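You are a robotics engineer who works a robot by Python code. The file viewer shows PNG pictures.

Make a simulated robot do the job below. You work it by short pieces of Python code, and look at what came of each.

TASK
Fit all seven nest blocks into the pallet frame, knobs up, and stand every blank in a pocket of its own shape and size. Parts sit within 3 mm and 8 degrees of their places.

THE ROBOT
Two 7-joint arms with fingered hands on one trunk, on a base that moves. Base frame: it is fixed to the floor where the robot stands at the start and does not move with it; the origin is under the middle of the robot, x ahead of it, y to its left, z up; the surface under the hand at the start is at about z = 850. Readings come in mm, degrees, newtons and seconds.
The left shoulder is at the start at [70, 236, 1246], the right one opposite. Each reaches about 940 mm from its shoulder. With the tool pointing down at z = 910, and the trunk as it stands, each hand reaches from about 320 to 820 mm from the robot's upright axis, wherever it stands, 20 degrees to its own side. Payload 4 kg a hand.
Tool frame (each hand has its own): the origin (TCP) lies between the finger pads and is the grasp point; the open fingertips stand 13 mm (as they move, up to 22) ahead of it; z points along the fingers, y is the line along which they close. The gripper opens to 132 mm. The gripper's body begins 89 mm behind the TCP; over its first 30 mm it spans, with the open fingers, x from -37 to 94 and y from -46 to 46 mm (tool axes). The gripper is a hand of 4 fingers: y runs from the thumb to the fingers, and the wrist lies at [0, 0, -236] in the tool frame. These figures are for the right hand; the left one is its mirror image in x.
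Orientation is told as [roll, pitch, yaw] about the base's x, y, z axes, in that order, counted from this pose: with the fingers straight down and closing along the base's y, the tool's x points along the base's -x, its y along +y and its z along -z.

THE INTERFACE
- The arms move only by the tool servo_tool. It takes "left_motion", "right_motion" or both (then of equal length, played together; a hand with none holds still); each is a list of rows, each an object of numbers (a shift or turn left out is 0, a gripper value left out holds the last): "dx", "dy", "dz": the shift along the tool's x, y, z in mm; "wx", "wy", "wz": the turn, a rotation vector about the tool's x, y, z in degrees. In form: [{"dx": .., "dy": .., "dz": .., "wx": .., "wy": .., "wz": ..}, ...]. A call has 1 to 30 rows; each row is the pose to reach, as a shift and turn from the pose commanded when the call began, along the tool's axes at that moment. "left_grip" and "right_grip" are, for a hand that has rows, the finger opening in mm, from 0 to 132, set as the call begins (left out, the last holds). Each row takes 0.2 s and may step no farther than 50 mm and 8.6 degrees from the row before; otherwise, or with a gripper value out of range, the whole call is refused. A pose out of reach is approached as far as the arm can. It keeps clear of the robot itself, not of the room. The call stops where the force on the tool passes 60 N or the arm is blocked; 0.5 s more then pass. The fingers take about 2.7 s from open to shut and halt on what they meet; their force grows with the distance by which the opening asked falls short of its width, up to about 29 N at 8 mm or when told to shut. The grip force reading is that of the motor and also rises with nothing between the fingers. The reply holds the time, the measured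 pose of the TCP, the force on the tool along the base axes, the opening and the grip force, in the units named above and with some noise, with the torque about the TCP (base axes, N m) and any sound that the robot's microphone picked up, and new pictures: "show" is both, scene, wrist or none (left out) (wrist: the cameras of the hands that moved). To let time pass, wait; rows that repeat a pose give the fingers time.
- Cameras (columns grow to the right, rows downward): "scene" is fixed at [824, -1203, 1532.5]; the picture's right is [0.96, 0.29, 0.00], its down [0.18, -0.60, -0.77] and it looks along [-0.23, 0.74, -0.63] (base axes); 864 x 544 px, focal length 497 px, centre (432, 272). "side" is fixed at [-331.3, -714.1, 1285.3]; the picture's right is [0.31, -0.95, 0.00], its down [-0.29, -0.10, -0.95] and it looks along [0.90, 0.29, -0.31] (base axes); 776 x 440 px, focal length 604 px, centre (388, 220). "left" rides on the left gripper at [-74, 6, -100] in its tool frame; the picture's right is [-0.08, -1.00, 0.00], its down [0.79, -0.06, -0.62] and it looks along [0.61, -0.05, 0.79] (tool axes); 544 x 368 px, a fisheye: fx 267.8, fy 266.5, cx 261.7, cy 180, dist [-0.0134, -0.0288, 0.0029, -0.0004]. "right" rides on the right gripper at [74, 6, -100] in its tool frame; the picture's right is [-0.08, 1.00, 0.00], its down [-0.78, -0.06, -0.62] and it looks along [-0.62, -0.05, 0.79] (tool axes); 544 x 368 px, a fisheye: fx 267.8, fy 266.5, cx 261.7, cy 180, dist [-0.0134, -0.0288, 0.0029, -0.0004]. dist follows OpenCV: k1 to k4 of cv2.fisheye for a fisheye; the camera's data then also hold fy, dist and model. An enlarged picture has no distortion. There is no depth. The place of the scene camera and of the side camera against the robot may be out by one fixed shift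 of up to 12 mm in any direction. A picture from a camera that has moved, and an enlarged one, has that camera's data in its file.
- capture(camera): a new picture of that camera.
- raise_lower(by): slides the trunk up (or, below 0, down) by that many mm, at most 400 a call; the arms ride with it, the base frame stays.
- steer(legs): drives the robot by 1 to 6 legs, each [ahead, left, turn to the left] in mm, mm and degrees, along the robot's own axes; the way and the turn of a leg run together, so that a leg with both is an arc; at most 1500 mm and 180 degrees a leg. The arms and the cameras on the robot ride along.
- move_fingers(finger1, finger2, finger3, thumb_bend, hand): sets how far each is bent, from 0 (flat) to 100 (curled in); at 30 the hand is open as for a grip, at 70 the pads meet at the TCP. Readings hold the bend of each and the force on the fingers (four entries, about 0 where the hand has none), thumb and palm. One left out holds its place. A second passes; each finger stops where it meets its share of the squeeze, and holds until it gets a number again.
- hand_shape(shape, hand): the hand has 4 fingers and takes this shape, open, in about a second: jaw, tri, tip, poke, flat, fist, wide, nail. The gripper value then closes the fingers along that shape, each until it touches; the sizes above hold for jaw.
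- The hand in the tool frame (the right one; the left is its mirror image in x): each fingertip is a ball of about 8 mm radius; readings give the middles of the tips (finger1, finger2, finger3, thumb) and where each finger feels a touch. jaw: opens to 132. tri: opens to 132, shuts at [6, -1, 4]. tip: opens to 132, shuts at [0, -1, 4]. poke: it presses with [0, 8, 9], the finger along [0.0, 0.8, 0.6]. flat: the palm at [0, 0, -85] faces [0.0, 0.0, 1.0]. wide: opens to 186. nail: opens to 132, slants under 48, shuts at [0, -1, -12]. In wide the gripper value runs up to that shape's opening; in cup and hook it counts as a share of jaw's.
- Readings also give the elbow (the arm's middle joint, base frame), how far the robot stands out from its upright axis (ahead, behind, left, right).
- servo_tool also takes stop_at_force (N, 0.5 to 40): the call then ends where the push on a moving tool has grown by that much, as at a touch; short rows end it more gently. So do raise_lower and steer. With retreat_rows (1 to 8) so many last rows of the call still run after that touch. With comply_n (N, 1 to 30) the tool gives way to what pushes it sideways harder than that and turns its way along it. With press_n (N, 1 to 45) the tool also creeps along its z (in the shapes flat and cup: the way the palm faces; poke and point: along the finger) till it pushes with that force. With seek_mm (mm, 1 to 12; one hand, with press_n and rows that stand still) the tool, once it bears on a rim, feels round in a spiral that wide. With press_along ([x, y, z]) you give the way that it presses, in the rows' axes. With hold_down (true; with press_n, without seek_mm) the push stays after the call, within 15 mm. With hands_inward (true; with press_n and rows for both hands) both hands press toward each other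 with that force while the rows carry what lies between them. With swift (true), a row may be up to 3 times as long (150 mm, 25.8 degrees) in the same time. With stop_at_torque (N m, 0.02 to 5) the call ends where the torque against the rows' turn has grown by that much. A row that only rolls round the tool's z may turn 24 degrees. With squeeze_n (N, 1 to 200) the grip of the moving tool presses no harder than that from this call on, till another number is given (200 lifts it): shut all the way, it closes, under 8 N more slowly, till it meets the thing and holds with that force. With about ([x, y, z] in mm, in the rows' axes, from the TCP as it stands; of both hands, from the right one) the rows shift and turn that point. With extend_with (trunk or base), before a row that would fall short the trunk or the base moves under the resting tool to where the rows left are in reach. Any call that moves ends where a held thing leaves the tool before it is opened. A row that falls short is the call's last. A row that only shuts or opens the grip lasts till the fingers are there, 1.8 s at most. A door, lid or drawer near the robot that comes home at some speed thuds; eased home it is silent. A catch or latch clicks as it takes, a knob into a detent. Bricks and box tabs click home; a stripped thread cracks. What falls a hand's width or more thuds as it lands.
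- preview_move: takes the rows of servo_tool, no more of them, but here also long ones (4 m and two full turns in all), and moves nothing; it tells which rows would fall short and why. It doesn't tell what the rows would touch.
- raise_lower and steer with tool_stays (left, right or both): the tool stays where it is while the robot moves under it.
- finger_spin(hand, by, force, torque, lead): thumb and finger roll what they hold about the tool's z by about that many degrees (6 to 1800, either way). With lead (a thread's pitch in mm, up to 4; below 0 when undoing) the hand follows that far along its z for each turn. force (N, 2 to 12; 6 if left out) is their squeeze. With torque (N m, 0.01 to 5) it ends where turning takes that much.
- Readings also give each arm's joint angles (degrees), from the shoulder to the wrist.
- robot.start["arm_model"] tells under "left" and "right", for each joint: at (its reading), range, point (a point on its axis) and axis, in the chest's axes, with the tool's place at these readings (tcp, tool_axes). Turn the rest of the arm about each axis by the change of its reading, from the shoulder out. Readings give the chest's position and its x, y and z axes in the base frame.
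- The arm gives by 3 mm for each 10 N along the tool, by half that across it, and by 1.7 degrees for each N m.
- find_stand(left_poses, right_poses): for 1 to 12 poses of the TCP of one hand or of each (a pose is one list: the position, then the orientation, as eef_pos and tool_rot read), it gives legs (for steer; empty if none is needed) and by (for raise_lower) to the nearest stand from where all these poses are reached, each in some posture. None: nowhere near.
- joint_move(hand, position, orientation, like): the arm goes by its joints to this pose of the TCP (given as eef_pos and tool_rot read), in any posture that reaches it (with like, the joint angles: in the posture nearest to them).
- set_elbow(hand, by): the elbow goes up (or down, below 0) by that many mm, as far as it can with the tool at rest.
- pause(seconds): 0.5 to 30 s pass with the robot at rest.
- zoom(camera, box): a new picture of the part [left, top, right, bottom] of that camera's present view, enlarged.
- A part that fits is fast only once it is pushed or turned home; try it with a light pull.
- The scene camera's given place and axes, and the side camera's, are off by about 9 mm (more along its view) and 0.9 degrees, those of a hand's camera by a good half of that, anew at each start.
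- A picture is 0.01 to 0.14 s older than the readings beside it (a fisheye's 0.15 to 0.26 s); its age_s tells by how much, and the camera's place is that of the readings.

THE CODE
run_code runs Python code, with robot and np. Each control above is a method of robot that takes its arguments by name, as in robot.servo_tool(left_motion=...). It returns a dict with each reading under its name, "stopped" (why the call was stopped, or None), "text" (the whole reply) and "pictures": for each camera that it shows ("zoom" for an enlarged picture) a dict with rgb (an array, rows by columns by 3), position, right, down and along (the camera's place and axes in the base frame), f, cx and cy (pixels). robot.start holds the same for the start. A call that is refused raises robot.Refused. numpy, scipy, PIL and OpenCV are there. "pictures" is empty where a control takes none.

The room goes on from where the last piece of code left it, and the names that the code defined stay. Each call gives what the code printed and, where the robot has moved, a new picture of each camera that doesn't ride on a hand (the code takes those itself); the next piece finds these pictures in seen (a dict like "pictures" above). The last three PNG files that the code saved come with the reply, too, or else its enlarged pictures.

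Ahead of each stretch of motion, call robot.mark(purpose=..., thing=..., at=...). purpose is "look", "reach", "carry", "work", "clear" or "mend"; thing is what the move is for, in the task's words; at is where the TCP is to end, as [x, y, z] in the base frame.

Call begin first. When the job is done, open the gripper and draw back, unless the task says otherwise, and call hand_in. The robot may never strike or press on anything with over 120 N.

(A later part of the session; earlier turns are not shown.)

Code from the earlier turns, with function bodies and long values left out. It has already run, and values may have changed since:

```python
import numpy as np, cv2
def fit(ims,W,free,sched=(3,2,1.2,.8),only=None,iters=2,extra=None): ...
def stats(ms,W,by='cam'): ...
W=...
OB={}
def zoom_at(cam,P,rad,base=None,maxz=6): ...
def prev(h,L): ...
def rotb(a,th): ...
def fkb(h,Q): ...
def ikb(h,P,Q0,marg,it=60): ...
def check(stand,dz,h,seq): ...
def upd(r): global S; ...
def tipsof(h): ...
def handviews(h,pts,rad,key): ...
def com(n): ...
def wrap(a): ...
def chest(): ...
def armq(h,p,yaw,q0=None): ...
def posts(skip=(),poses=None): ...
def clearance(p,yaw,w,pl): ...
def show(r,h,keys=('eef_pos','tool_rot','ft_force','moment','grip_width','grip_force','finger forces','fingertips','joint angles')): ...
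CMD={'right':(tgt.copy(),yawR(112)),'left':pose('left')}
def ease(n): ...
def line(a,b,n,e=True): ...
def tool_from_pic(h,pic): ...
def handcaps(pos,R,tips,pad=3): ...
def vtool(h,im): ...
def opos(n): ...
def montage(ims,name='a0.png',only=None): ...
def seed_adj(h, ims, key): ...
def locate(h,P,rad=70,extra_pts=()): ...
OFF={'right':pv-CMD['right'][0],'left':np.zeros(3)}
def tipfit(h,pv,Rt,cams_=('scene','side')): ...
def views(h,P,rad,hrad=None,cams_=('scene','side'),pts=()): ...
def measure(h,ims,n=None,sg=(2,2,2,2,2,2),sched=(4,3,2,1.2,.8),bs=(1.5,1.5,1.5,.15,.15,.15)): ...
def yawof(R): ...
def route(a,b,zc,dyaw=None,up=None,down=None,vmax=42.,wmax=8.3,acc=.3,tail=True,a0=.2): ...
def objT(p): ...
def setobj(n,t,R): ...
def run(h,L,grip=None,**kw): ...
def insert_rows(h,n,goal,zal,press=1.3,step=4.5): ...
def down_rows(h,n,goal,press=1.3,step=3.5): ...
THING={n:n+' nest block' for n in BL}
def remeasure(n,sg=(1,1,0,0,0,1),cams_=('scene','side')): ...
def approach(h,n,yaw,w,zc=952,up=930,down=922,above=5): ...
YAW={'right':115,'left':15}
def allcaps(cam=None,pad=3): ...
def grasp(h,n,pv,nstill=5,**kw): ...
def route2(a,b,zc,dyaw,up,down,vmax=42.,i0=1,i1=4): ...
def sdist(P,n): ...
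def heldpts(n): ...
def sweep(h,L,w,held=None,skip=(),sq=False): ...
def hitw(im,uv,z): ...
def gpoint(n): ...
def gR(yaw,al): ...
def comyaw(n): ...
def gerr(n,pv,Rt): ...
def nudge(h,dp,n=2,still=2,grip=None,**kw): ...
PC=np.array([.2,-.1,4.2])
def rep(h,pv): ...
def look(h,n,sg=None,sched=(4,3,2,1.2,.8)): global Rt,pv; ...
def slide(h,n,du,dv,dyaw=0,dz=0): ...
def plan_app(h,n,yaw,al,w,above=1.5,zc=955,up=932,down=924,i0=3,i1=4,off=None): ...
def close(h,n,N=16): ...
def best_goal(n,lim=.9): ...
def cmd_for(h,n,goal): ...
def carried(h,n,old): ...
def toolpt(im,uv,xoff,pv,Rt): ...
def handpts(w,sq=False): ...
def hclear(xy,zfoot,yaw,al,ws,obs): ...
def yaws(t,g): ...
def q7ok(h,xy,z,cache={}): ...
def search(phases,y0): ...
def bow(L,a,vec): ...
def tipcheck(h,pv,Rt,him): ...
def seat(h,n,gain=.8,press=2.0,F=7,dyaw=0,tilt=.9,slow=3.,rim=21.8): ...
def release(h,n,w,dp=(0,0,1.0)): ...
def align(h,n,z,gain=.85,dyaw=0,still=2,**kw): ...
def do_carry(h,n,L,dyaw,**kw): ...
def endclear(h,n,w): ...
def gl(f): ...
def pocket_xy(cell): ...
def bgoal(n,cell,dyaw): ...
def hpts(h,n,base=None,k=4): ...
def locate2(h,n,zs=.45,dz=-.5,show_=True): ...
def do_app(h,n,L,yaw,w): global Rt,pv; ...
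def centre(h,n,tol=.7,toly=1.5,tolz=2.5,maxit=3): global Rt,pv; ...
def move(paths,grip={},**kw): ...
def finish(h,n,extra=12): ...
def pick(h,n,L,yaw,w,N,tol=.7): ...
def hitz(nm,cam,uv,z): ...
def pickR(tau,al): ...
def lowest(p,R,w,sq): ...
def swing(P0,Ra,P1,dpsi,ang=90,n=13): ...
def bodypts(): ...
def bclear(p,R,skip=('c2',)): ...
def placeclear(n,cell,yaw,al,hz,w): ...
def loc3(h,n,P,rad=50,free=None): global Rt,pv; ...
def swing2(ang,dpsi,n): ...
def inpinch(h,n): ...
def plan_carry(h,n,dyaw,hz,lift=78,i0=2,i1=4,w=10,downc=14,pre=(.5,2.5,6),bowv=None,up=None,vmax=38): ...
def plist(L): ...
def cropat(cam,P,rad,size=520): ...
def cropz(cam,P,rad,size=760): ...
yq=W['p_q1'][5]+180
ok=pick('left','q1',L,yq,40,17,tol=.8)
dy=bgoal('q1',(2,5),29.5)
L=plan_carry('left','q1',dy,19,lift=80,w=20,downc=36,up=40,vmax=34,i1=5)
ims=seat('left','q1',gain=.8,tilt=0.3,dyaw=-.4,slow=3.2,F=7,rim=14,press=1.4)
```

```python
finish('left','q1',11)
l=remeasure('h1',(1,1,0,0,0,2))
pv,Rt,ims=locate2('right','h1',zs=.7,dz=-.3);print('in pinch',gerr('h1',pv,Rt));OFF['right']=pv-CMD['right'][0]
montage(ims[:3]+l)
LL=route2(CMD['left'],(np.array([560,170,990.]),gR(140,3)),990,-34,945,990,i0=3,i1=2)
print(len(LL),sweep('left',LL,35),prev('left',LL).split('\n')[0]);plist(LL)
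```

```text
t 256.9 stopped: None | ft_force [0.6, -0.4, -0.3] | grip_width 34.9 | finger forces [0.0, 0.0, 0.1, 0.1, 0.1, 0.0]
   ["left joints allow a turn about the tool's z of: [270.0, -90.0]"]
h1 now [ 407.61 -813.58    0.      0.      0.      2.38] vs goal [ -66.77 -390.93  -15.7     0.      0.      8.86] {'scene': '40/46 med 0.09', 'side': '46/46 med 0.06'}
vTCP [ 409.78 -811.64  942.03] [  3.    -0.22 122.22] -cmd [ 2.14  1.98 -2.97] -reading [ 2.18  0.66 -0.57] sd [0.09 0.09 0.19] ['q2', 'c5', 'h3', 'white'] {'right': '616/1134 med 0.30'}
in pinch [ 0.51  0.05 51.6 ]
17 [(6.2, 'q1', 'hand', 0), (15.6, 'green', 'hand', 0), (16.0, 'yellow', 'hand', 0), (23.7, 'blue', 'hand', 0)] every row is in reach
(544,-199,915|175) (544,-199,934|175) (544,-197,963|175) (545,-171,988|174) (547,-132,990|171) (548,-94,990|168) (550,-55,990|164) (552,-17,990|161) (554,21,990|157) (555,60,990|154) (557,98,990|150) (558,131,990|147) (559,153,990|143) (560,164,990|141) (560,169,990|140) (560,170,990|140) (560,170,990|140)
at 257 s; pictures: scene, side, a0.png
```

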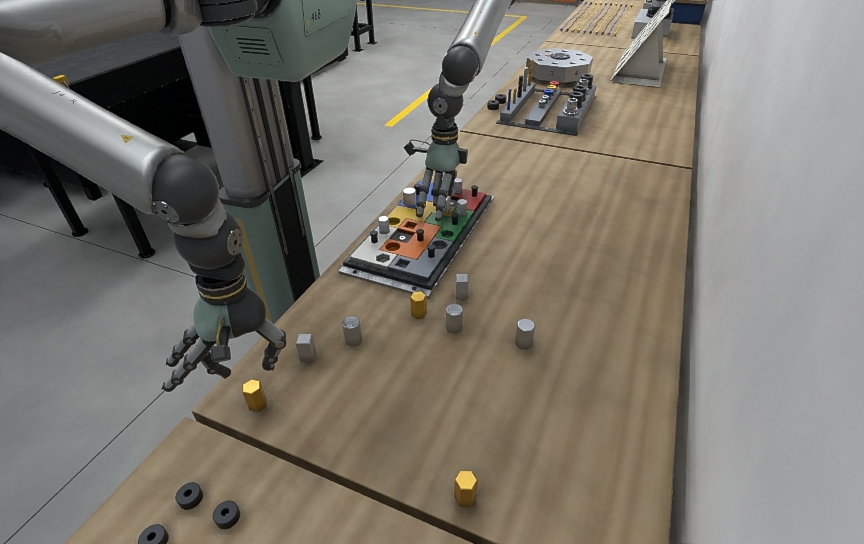

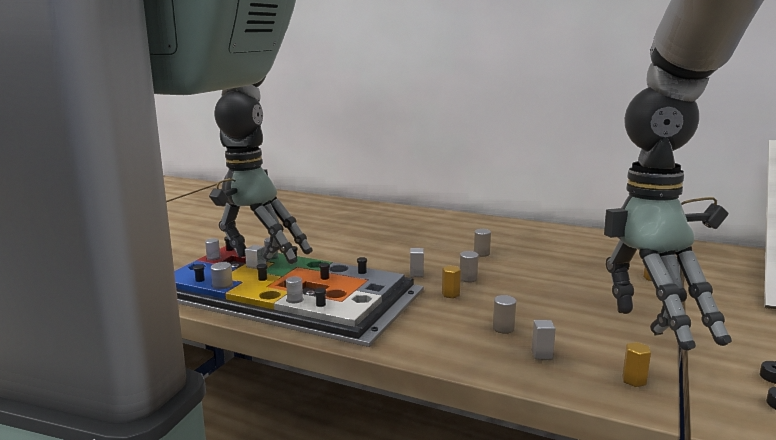

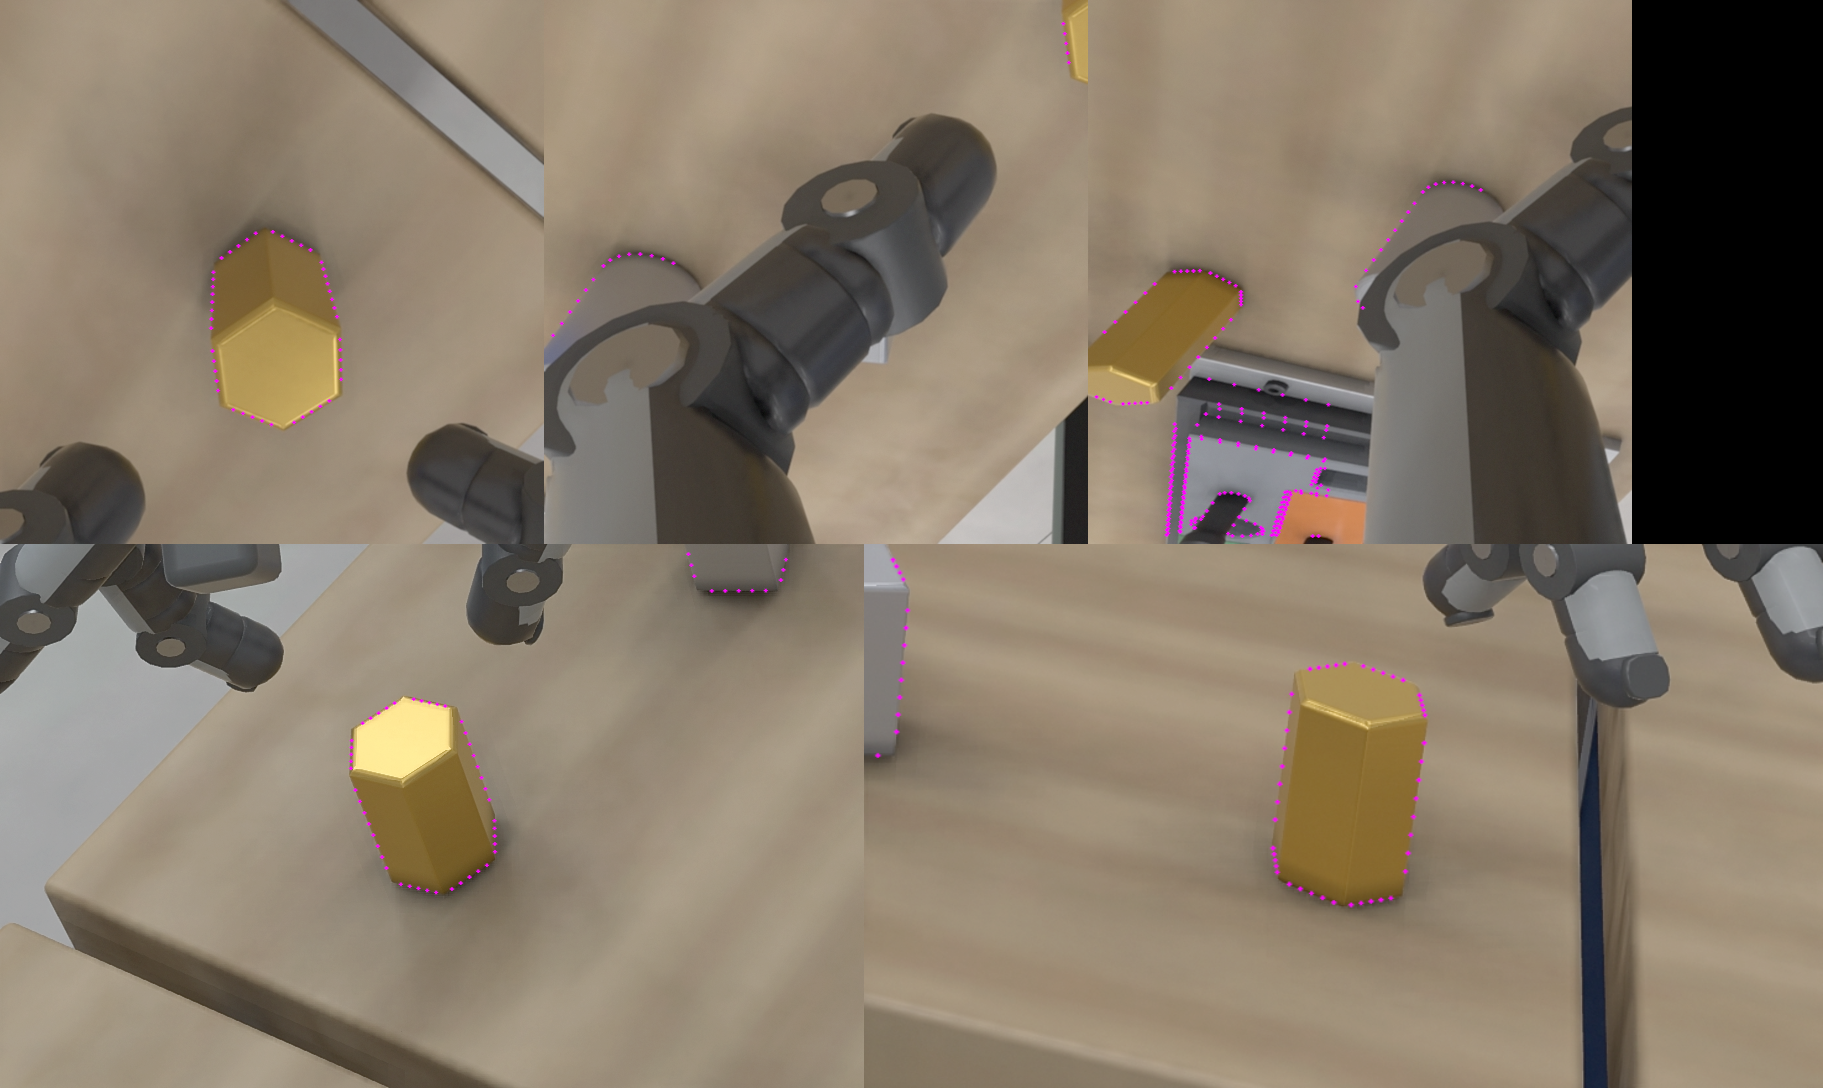

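```python
Rg=gR(122.4,3);b_=(gpoint('h1')-Rg@PC+[0,0,.3]-OFF['right'],Rg)
LR=[CMD['right']]*6+line(CMD['right'],b_,9)+[b_]*2
print(sweep('right',LR,45),prev('right',LR).split('\n')[0])
robot.mark(purpose='reach',thing=THING['h1'],at=[float(v) for v in b_[0]])
r=move({'left':LL,'right':LR});show(r,'right',('eef_pos','ft_force','grip_width','joint angles'));show(r,'left',('eef_pos','joint angles'))
YAW['right']=122.4;YAW['left']=140
pv,Rt,ims=locate2('right','h1');print('in pinch',gerr('h1',pv,Rt))
ok=centre('right','h1',tol=.8)
if ok:
    ims=close('right','h1',18);inpinch('right','h1')
montage(ims[:3])
```

```text
[(7.3, 'h1', 'hand', 14)] every row is in reach
t 261.4 stopped: None | eef_pos [406.3, -814.7, 891.5] | ft_force [0.3, 0.8, 0.4] | grip_width 44.9 | joint angles [81.9, 104.7, -124.6, 112.1, -51.8, -14.2, -119.7]
   ["left joints allow a turn about the tool's z of: [160.0, -180.0]", "right joints allow a turn about the tool's z of: [300.0, -50.0]"]
t 261.4 stopped: None | eef_pos [560.4, 169.4, 989.0] | joint angles [96.7, 84.9, -116.4, 118.3, -72.0, -6.0, -8.0]
   ["left joints allow a turn about the tool's z of: [160.0, -180.0]", "right joints allow a turn about the tool's z of: [300.0, -50.0]"]
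vTCP [ 407.41 -813.55  891.14] [  3.01  -0.2  122.2 ] -cmd [ 1.95  1.77 -2.63] -reading [ 1.11  1.15 -0.36] sd [0.07 0.1  0.11] ['q2', 'c5', 'h3', 'white'] {'right': '884/2231 med 0.41'}
in pinch [-0.05 -0.31  0.63]
t 262.9 stopped: None | ft_force [-0.4, 0.2, 0.4] | grip_width 23.4 | grip_force 18.0 | finger forces [0.1, 13.1, 0.0, 0.1, 12.5, 0.0] | fingertips [[22.6, 99.3, -9.1], [0.2, 17.0, 4.8], [-22.6, 99.7, -9.8], [0.3, -20.5, 2.3]]
   ['right_touch: [-, [0.0, 11.5, 4.6], -, [0.1, -14.6, 2.7]]', "right joints allow a turn about the tool's z of: [300.0, -50.0]"]
vTCP [ 407.42 -813.3   891.26] [  2.97  -0.14 122.07] -cmd [ 1.96  2.02 -2.51]
h1 [ 407.56 -813.45    0.02    0.21    0.31    2.44] sd [0.15 0.11 0.09 0.31 0.4  0.65] {'right': '31/31 med 0.03', 'scene': '29/29 med 0.04', 'side': '28/28 med 0.05'}
in pinch [ 0.23 -0.29  0.73] reading-cmd [ 0.44  0.53 -2.47]
err (frame axes) [ -22.22 -395.84  -15.68    0.21    0.31    8.91]
pinch at 37.74 above the foot; lateral 0.23 along the pinch 0.26 tilt [0.21 0.31]
at 263 s; pictures: scene, side, a0.png
```

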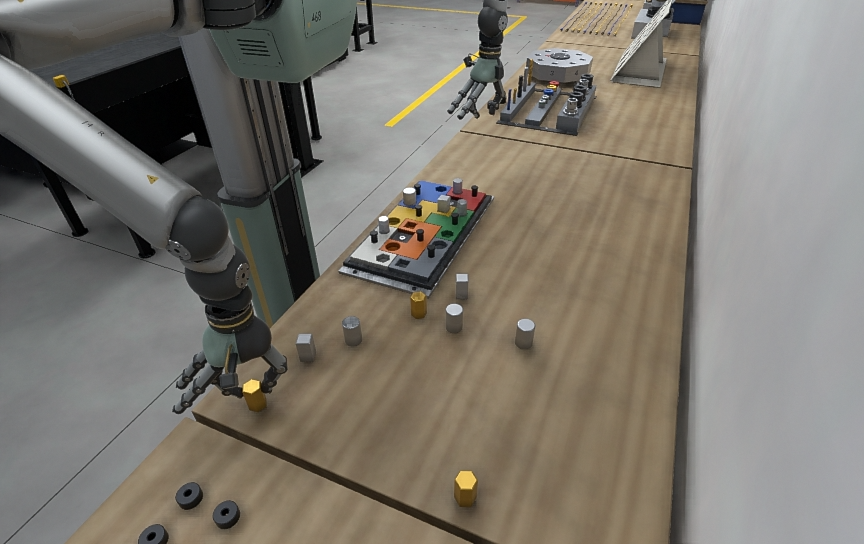

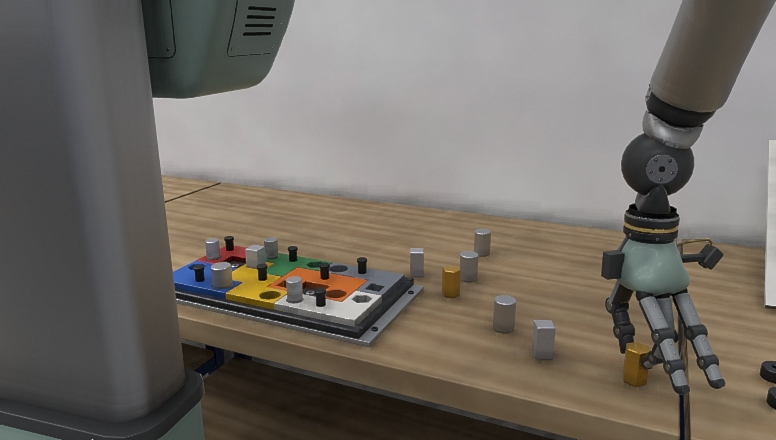

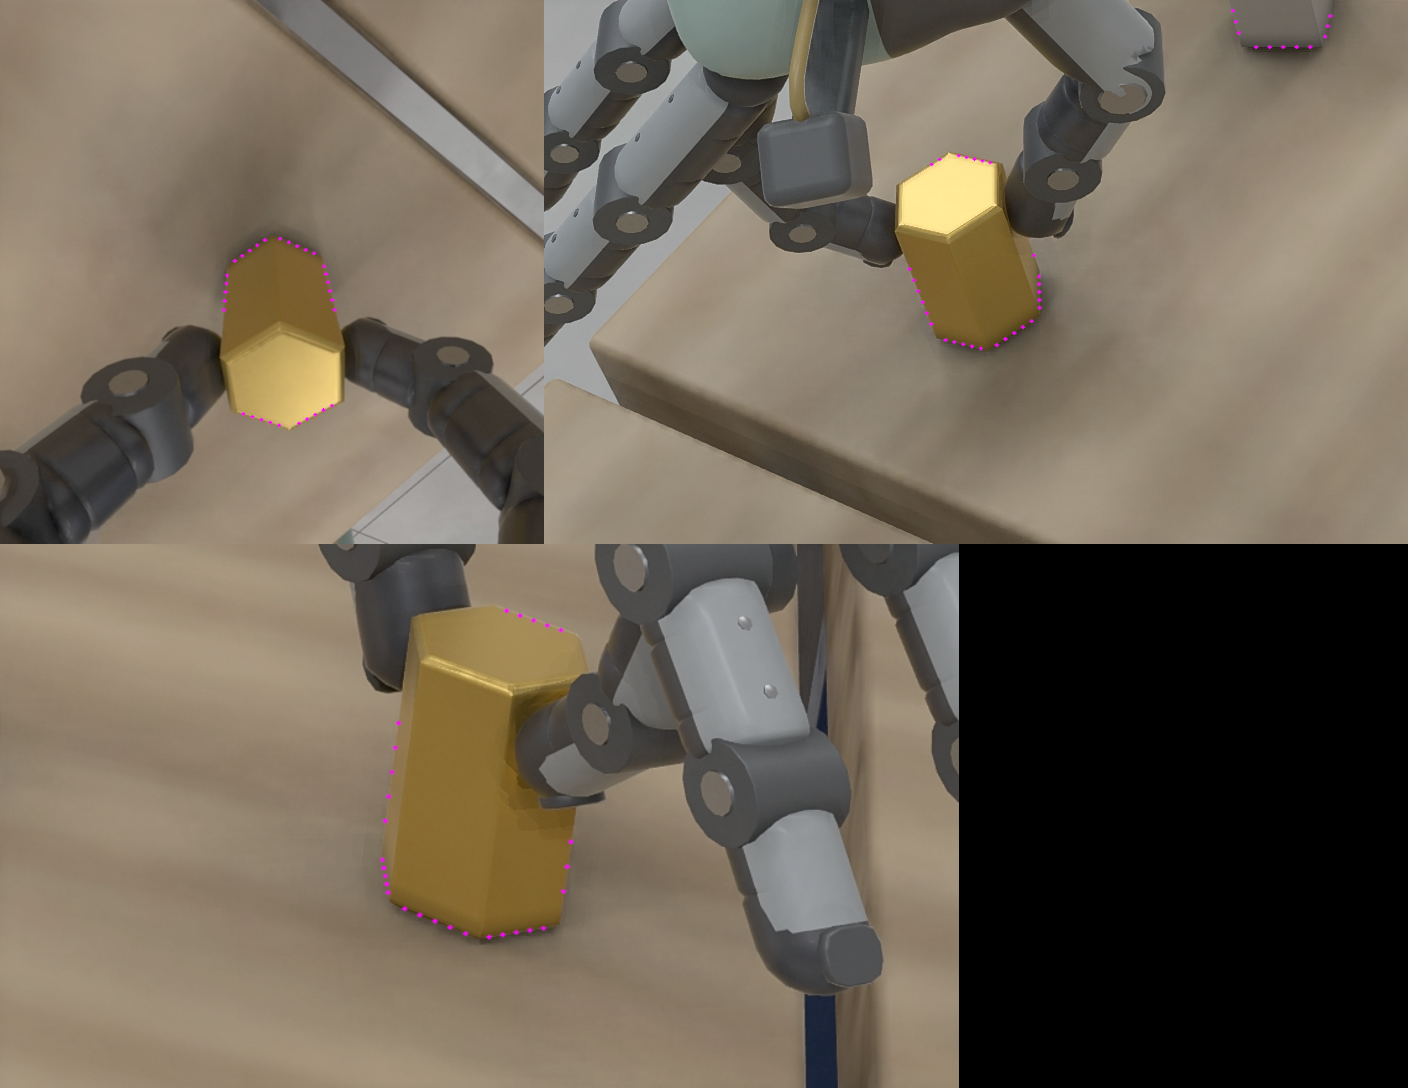

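```python
W['p_h1'][2:5]=0; dy=bgoal('h1',(1,0),-8.8)
for bv in (None,[40,-7],[60,-10],[80,-12]):
    L=plan_carry('right','h1',dy,19,lift=66,w=23,downc=16,up=36,vmax=36,i1=5,bowv=bv)
plist(L);endclear('right','h1',(23,38))
```

```text
rows 22 turn -9 [(5.0, 'white', 'held', 20), (10.9, 'gray', 'held', 20), (11.3, 'orange', 'held', 20), (17.5, 'frame', 'held', 20)] every row is in reach
rows 22 turn -9 [(5.0, 'white', 'held', 20), (10.9, 'gray', 'held', 20), (11.3, 'orange', 'held', 20), (17.5, 'frame', 'held', 20)] every row is in reach
rows 22 turn -9 [(5.0, 'white', 'held', 20), (10.9, 'gray', 'held', 20), (11.3, 'orange', 'held', 20), (17.5, 'frame', 'held', 20)] every row is in reach
rows 22 turn -9 [(5.0, 'white', 'held', 20), (10.9, 'gray', 'held', 20), (11.3, 'orange', 'held', 20), (17.5, 'frame', 'held', 20)] every row is in reach
(405,-815,894|122) (405,-815,896|122) (405,-815,900|122) (405,-815,907|122) (406,-815,926|122) (416,-803,952|121) (442,-774,960|120) (467,-743,960|119) (488,-711,960|119) (505,-679,960|118) (516,-646,960|117) (521,-612,960|116) (521,-578,960|116) (515,-542,960|115) (505,-506,960|114) (491,-469,960|114) (478,-438,956|113) (472,-425,944|113) (472,-425,934|113) (472,-425,929|113) (472,-425,928|113) (472,-425,928|113)
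clearance at the end [[(11.9, 'white'), (12.3, 'gray')], [(11.5, 'gray'), (12.3, 'white')]]
at 263 s; pictures: scene, side
```

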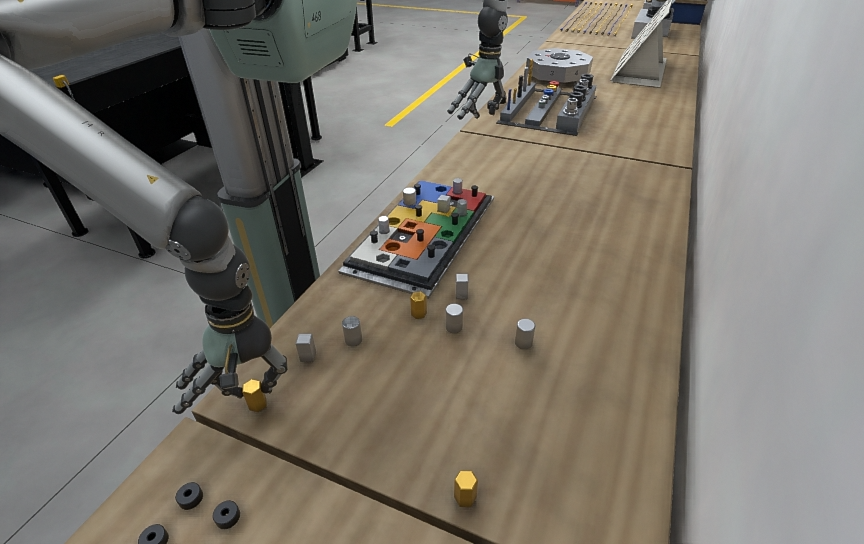

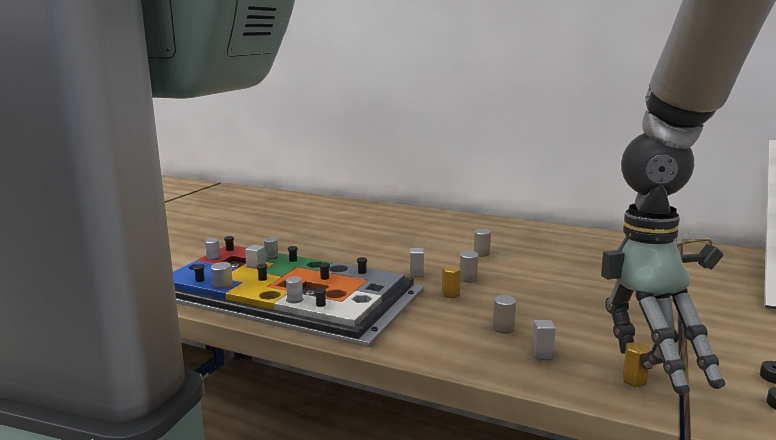

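```python
L=plan_carry('right','h1',dy,19,lift=66,w=23,downc=16,up=36,vmax=36,i1=5,bowv=[60,-10])
ims=do_carry('right','h1',L,dy);inpinch('right','h1')
montage(ims)
```

```text
rows 22 turn -9 [(5.0, 'white', 'held', 20), (10.9, 'gray', 'held', 20), (11.3, 'orange', 'held', 20), (17.5, 'frame', 'held', 20)] every row is in reach
t 268.0 stopped: None | eef_pos [474.7, -422.6, 925.9] | tool_rot [3.1, 0.0, 113.4] | ft_force [0.4, -0.7, -2.4] | grip_width 23.1 | finger forces [0.1, 15.9, 0.0, 0.0, 15.9, 0.0] | joint angles [81.4, 33.7, -120.9, 133.5, -68.4, -26.4, -17.2]
   ['right_touch: [-, [-0.1, 12.4, 4.5], -, [0.5, -14.5, 2.8]]', "right joints allow a turn about the tool's z of: [190.0, -160.0]"]
vTCP [ 474.57 -422.18  924.58] [  2.9   -0.18 113.5 ] -cmd [ 2.26  2.33 -3.89]
h1 [ 475.67 -422.33   33.76    0.05   -0.41   -6.53] sd [0.15 0.14 0.13 0.42 0.41 0.75] {'right': '31/31 med 0.06', 'scene': '34/34 med 0.13', 'side': '15/17 med 0.19'}
in pinch [ 0.31 -0.83  0.28] reading-cmd [ 2.39  1.91 -2.57]
err (frame axes) [ 1.25  0.47 18.06  0.05 -0.41 -0.06]
pinch at 37.33 above the foot; lateral 0.31 along the pinch 0.81 tilt [ 0.05 -0.41]
at 268 s; pictures: scene, side, a0.png
```

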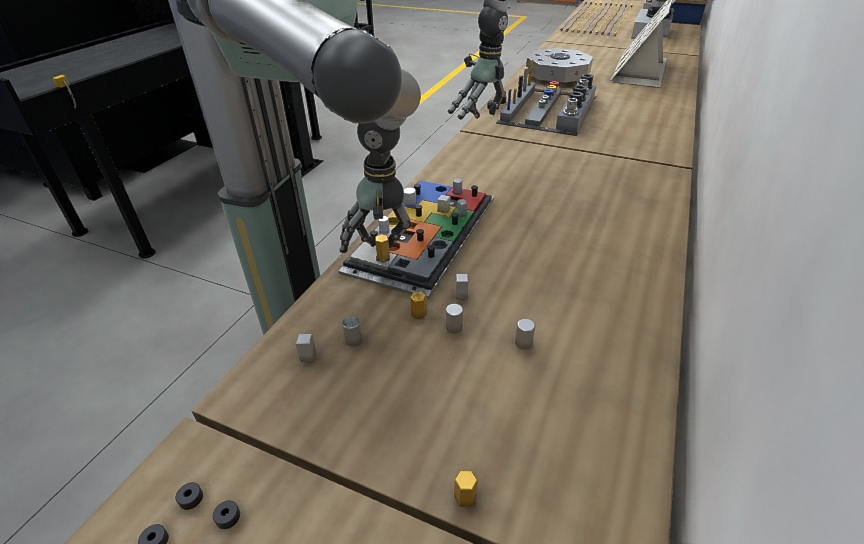

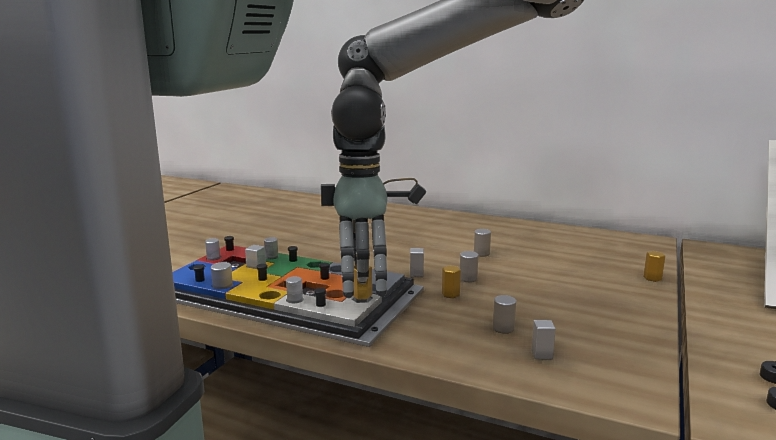

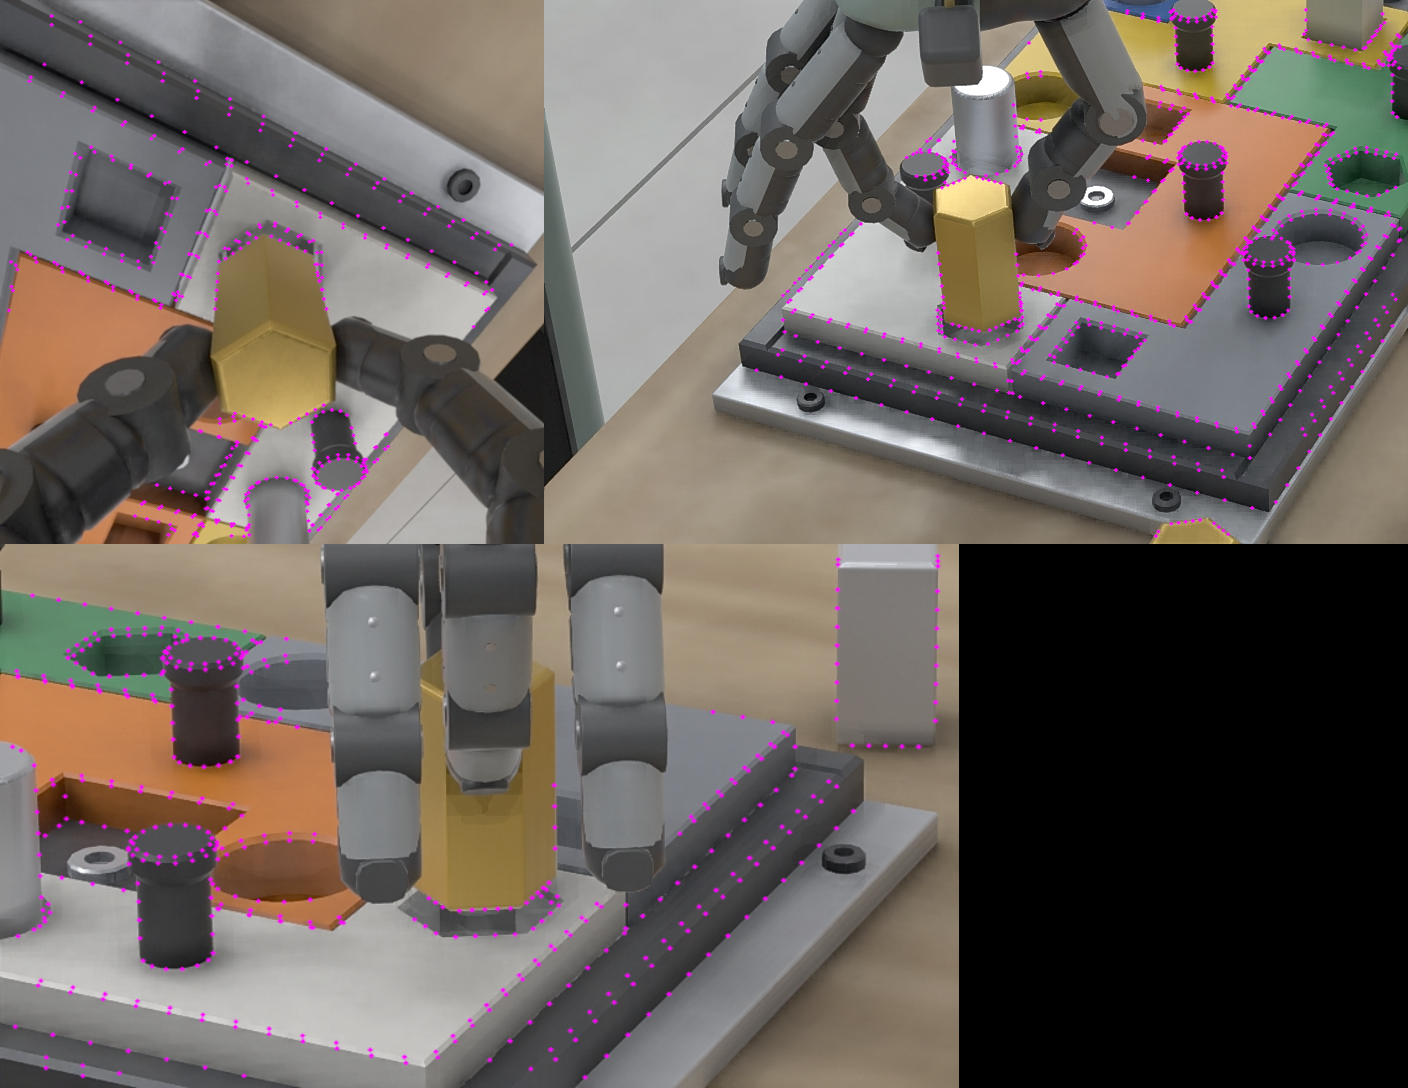

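```python
def refresh(bs):
    for b_ in bs:
        o_=W['p_'+b_].copy();P=opos(b_)+[0,0,15]
        l=[dict(cam=c,pic=zoom_at(c,P,85),objs=list(OB.values()),caps=allcaps(c)) for c in('scene','side')];l=[i for i in l if i['pic'] is not None]
        ms,sd=fit(l,W,{'p_'+b_:(o_.copy(),np.array([.6,.6,0,0,0,.4]))},(2,1.2,.8,.6),only=[b_])
        print(b_,'moved',(W['p_'+b_]-o_)[[0,1,5]],'sd',sd['p_'+b_][[0,1,5]],stats(ms,W))
refresh(['white','orange','gray','green','yellow','blue'])
bgoal('h1',(1,0),0)
ims=look('right','h1')
ims=seat('right','h1',gain=.8,tilt=0,dyaw=0,slow=3.2,F=7,rim=14,press=1.4)
montage(ims)
```

```text
white moved [ 0.17  0.24 -0.21] sd [0.07 0.07 0.07] {'scene': '105/126 med 0.06', 'side': '110/153 med 0.06'}
orange moved [ 0.02  0.01 -0.01] sd [0.06 0.07 0.09] {'scene': '148/160 med 0.05', 'side': '113/136 med 0.08'}
gray moved [ 0.1  -0.06 -0.08] sd [0.05 0.08 0.08] {'scene': '182/226 med 0.06', 'side': '27/39 med 0.07'}
green moved [ 0.09 -0.07 -0.18] sd [0.05 0.07 0.08] {'scene': '168/205 med 0.07', 'side': '111/140 med 0.08'}
yellow moved [ 0.03 -0.02 -0.04] sd [0.06 0.07 0.08] {'scene': '117/135 med 0.07', 'side': '129/165 med 0.05'}
blue moved [-0.22 -0.31 -0.06] sd [0.07 0.09 0.1 ] {'scene': '127/145 med 0.07', 'side': '55/65 med 0.12'}
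vTCP [ 474.65 -422.12  924.66] [  2.93  -0.15 113.42] -cmd [ 2.34  2.39 -3.81]
h1 [ 475.66 -422.3    33.69   -0.14   -0.38   -6.52] sd [0.15 0.15 0.13 0.43 0.41 0.76] {'right': '30/31 med 0.10', 'scene': '34/34 med 0.15', 'side': '15/17 med 0.17'}
in pinch [ 0.2  -0.8   0.43] reading-cmd [ 2.39  1.91 -2.57]
err (frame axes) [ 1.27  0.4  17.99 -0.14 -0.38  0.16]
t 270.4 stopped: None | ft_force [-0.1, -0.3, -0.3] | moment [0.02, 0.02, -0.01] | finger forces [0.0, 16.3, 0.1, 0.1, 16.9, 0.0]
   ['right_touch: [-, [-0.1, 11.7, 4.5], -, [-0.3, -14.8, 3.3]]', "right joints allow a turn about the tool's z of: [190.0, -150.0]"]
vTCP [ 472.75 -422.52  906.6 ] [  3.    -0.15 113.46] -cmd [ 1.48  2.19 -2.47]
h1 [ 473.76 -423.21   15.93   -1.07    0.08   -6.43] sd [0.52 0.93 0.46 1.4  0.95 1.37] {'right': '16/18 med 0.08', 'scene': '16/19 med 0.07'}
in pinch [ 0.24 -1.11  0.13] reading-cmd [ 1.13  1.82 -0.38]
err (frame axes) [-0.52 -0.71  0.23 -1.07  0.08  0.25]
at 270 s; pictures: scene, side, a0.png
```

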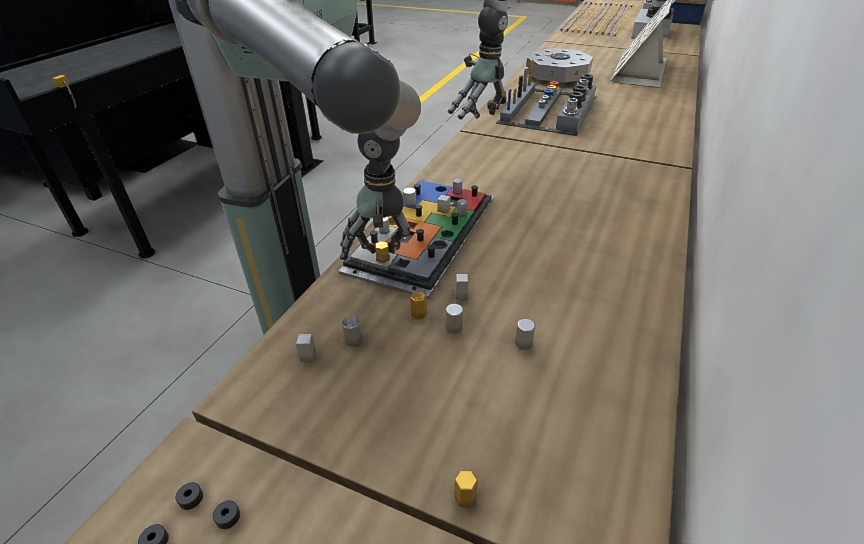

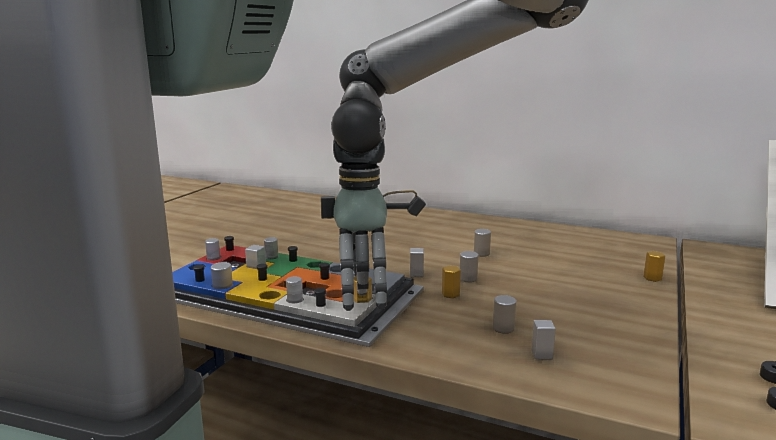

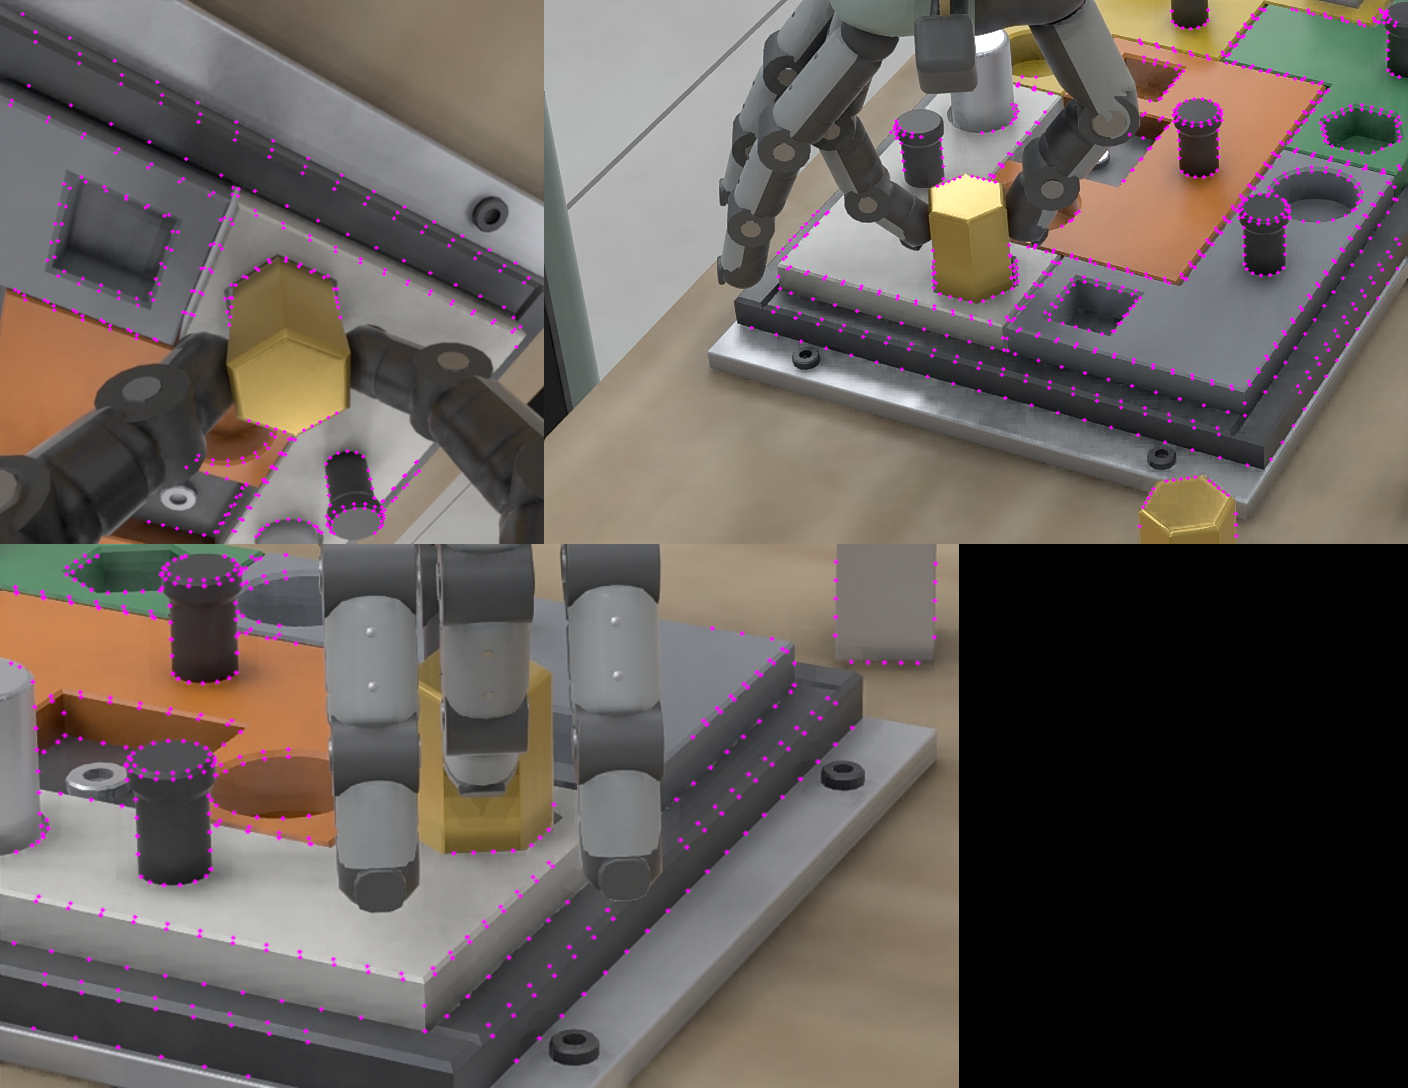

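```python
finish('right','h1',11)
OFFR=np.array([1.9,2.0,-2.8])
l=remeasure('h3',(1,1,0,0,0,2))
yq=W['p_h3'][5]+60
L=plan_app('right','h3',yq,3,42,zc=952,up=940,down=922,above=0.3,i0=2,i1=3,off=OFFR)
plist(L)
```

```text
t 271.7 stopped: None | ft_force [-0.7, 0.5, -0.6] | grip_width 39.2 | finger forces [0.1, 0.0, 0.0, 0.0, 0.0, 0.0]
   ["right joints allow a turn about the tool's z of: [190.0, -150.0]"]
h3 now [ 592.43 -537.32    0.      0.      0.     27.21] vs goal [  10.06 -241.53  -15.7     0.      0.     33.45] {'scene': '42/46 med 0.13', 'side': '44/46 med 0.05'}
rows 12 turn -26 [(4.8, 'h1', 'hand', 0), (6.8, 'h3', 'hand', 8), (11.8, 'c7', 'hand', 10), (16.4, 'gray', 'hand', 0)] every row is in reach
(471,-425,917|113) (471,-425,936|113) (486,-439,951|112) (514,-466,952|108) (542,-493,952|103) (570,-519,950|98) (589,-538,932|92) (591,-539,911|89) (591,-539,899|87) (591,-539,895|87) (591,-539,894|87) (591,-539,894|87)
at 272 s; pictures: scene, side, 1296_zoom.png, 1298_zoom.png
```

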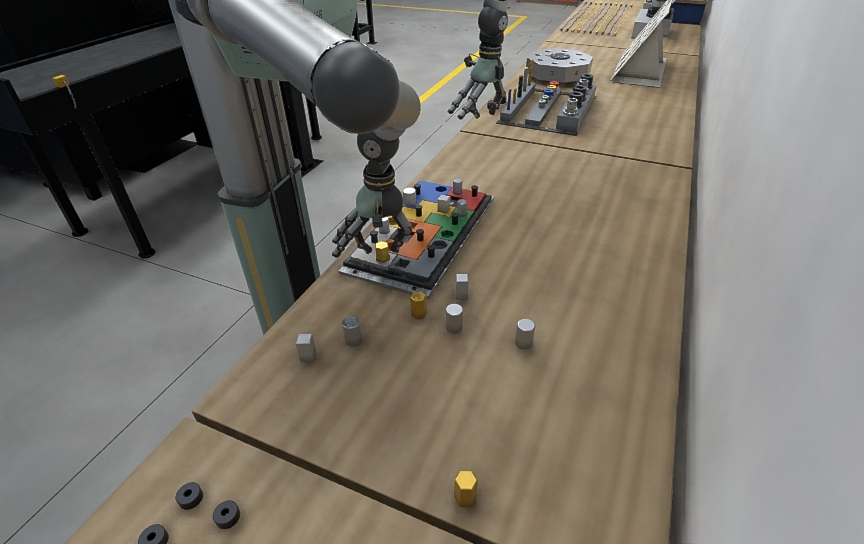

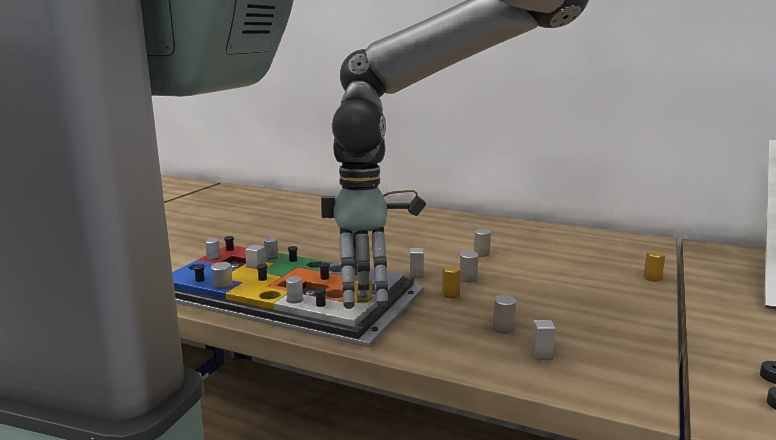

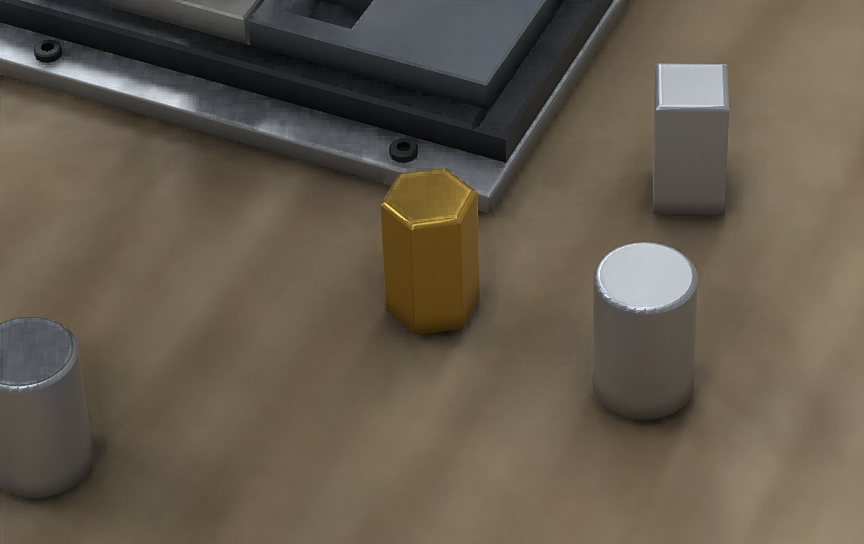

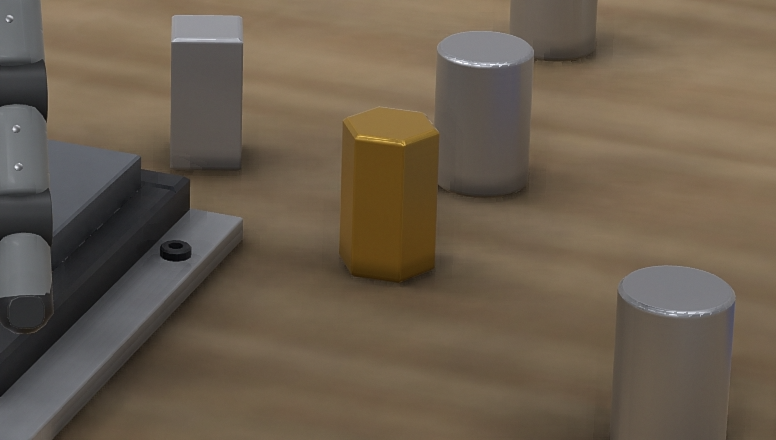

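```python
ok=pick('right','h3',L,yq,42,18,tol=.8)
if ok:
    inpinch('right','h3')
    W['p_h3'][2:5]=0; dy=bgoal('h3',(3,3),-34)
    L=plan_carry('right','h3',dy,19,lift=70,w=23,downc=24,up=36,vmax=36,i1=5)
    plist(L);endclear('right','h3',(23,38))
```

```text
t 274.2 stopped: None | eef_pos [591.1, -538.9, 891.6] | ft_force [0.3, -0.2, 0.3] | grip_width 42.5 | joint angles [82.3, 52.6, -119.7, 112.9, -59.3, -15.0, -30.4]
   ["right joints allow a turn about the tool's z of: [200.0, -150.0]"]
vTCP [ 591.58 -538.72  891.12] [ 3.02 -0.2  87.12] -cmd [ 0.92  0.41 -2.48] -reading [ 0.48  0.18 -0.48] sd [0.05 0.07 0.08] ['c7', 'q3', 'h1', 'gray'] {'right': '840/1278 med 0.19'}
in pinch [-1.62 -0.93  0.58]
vTCP [ 592.83 -536.9   889.91] [ 2.99 -0.22 87.14] -cmd [ 1.48  0.97 -3.19] -reading [ 1.63  0.   -1.39] sd [0.05 0.07 0.07] ['c7', 'q3', 'h1', 'gray'] {'right': '880/1334 med 0.18'}
in pinch [ 0.26  0.29 -0.57]
t 277.3 stopped: None | ft_force [0.2, -0.1, 1.2] | grip_width 23.3 | grip_force 18.0 | finger forces [0.0, 15.4, 0.0, 0.0, 15.4, 0.0] | fingertips [[22.6, 89.3, -1.2], [0.7, 17.9, 4.8], [-22.9, 78.4, 3.3], [0.0, -20.1, 3.4]]
   ['right_touch: [-, [0.2, 12.7, 4.2], -, [0.4, -13.9, 2.5]]', "right joints allow a turn about the tool's z of: [200.0, -150.0]"]
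vTCP [ 592.64 -536.84  889.9 ] [ 2.96 -0.18 87.07] -cmd [ 1.29  1.03 -3.21]
h3 [ 592.84 -537.38    0.69   -0.55   -0.15   27.35] sd [0.15 0.14 0.15 0.43 0.4  0.83] {'right': '25/31 med 0.09', 'scene': '33/33 med 0.10', 'side': '17/17 med 0.10'}
in pinch [-0.01 -0.16 -1.3 ] reading-cmd [-0.25  1.07 -1.7 ]
err (frame axes) [  37.7  -238.86  -15.01   -0.55   -0.15   33.58]
pinch at 35.71 above the foot; lateral 0.01 along the pinch 0.23 tilt [-0.55 -0.15]
rows 18 turn -34 [(5.0, 'green', 'held', 16), (10.5, 'gray', 'held', 16), (11.9, 'orange', 'held', 16), (17.2, 'frame', 'held', 16)] every row is in reach
(591,-538,894|87) (591,-538,896|87) (591,-538,899|87) (591,-538,907|86) (591,-538,925|83) (591,-529,952|79) (590,-498,963|75) (588,-464,963|70) (587,-431,963|66) (585,-397,963|62) (584,-364,963|58) (583,-331,963|55) (581,-302,959|53) (581,-296,943|53) (581,-296,933|53) (581,-296,929|53) (581,-296,928|53) (581,-296,928|53)
clearance at the end [[(5.2, 'q1'), (6.3, 'yellow')], [(11.0, 'green'), (11.2, 'q1')]]
at 277 s; pictures: scene, side, a0.png
```

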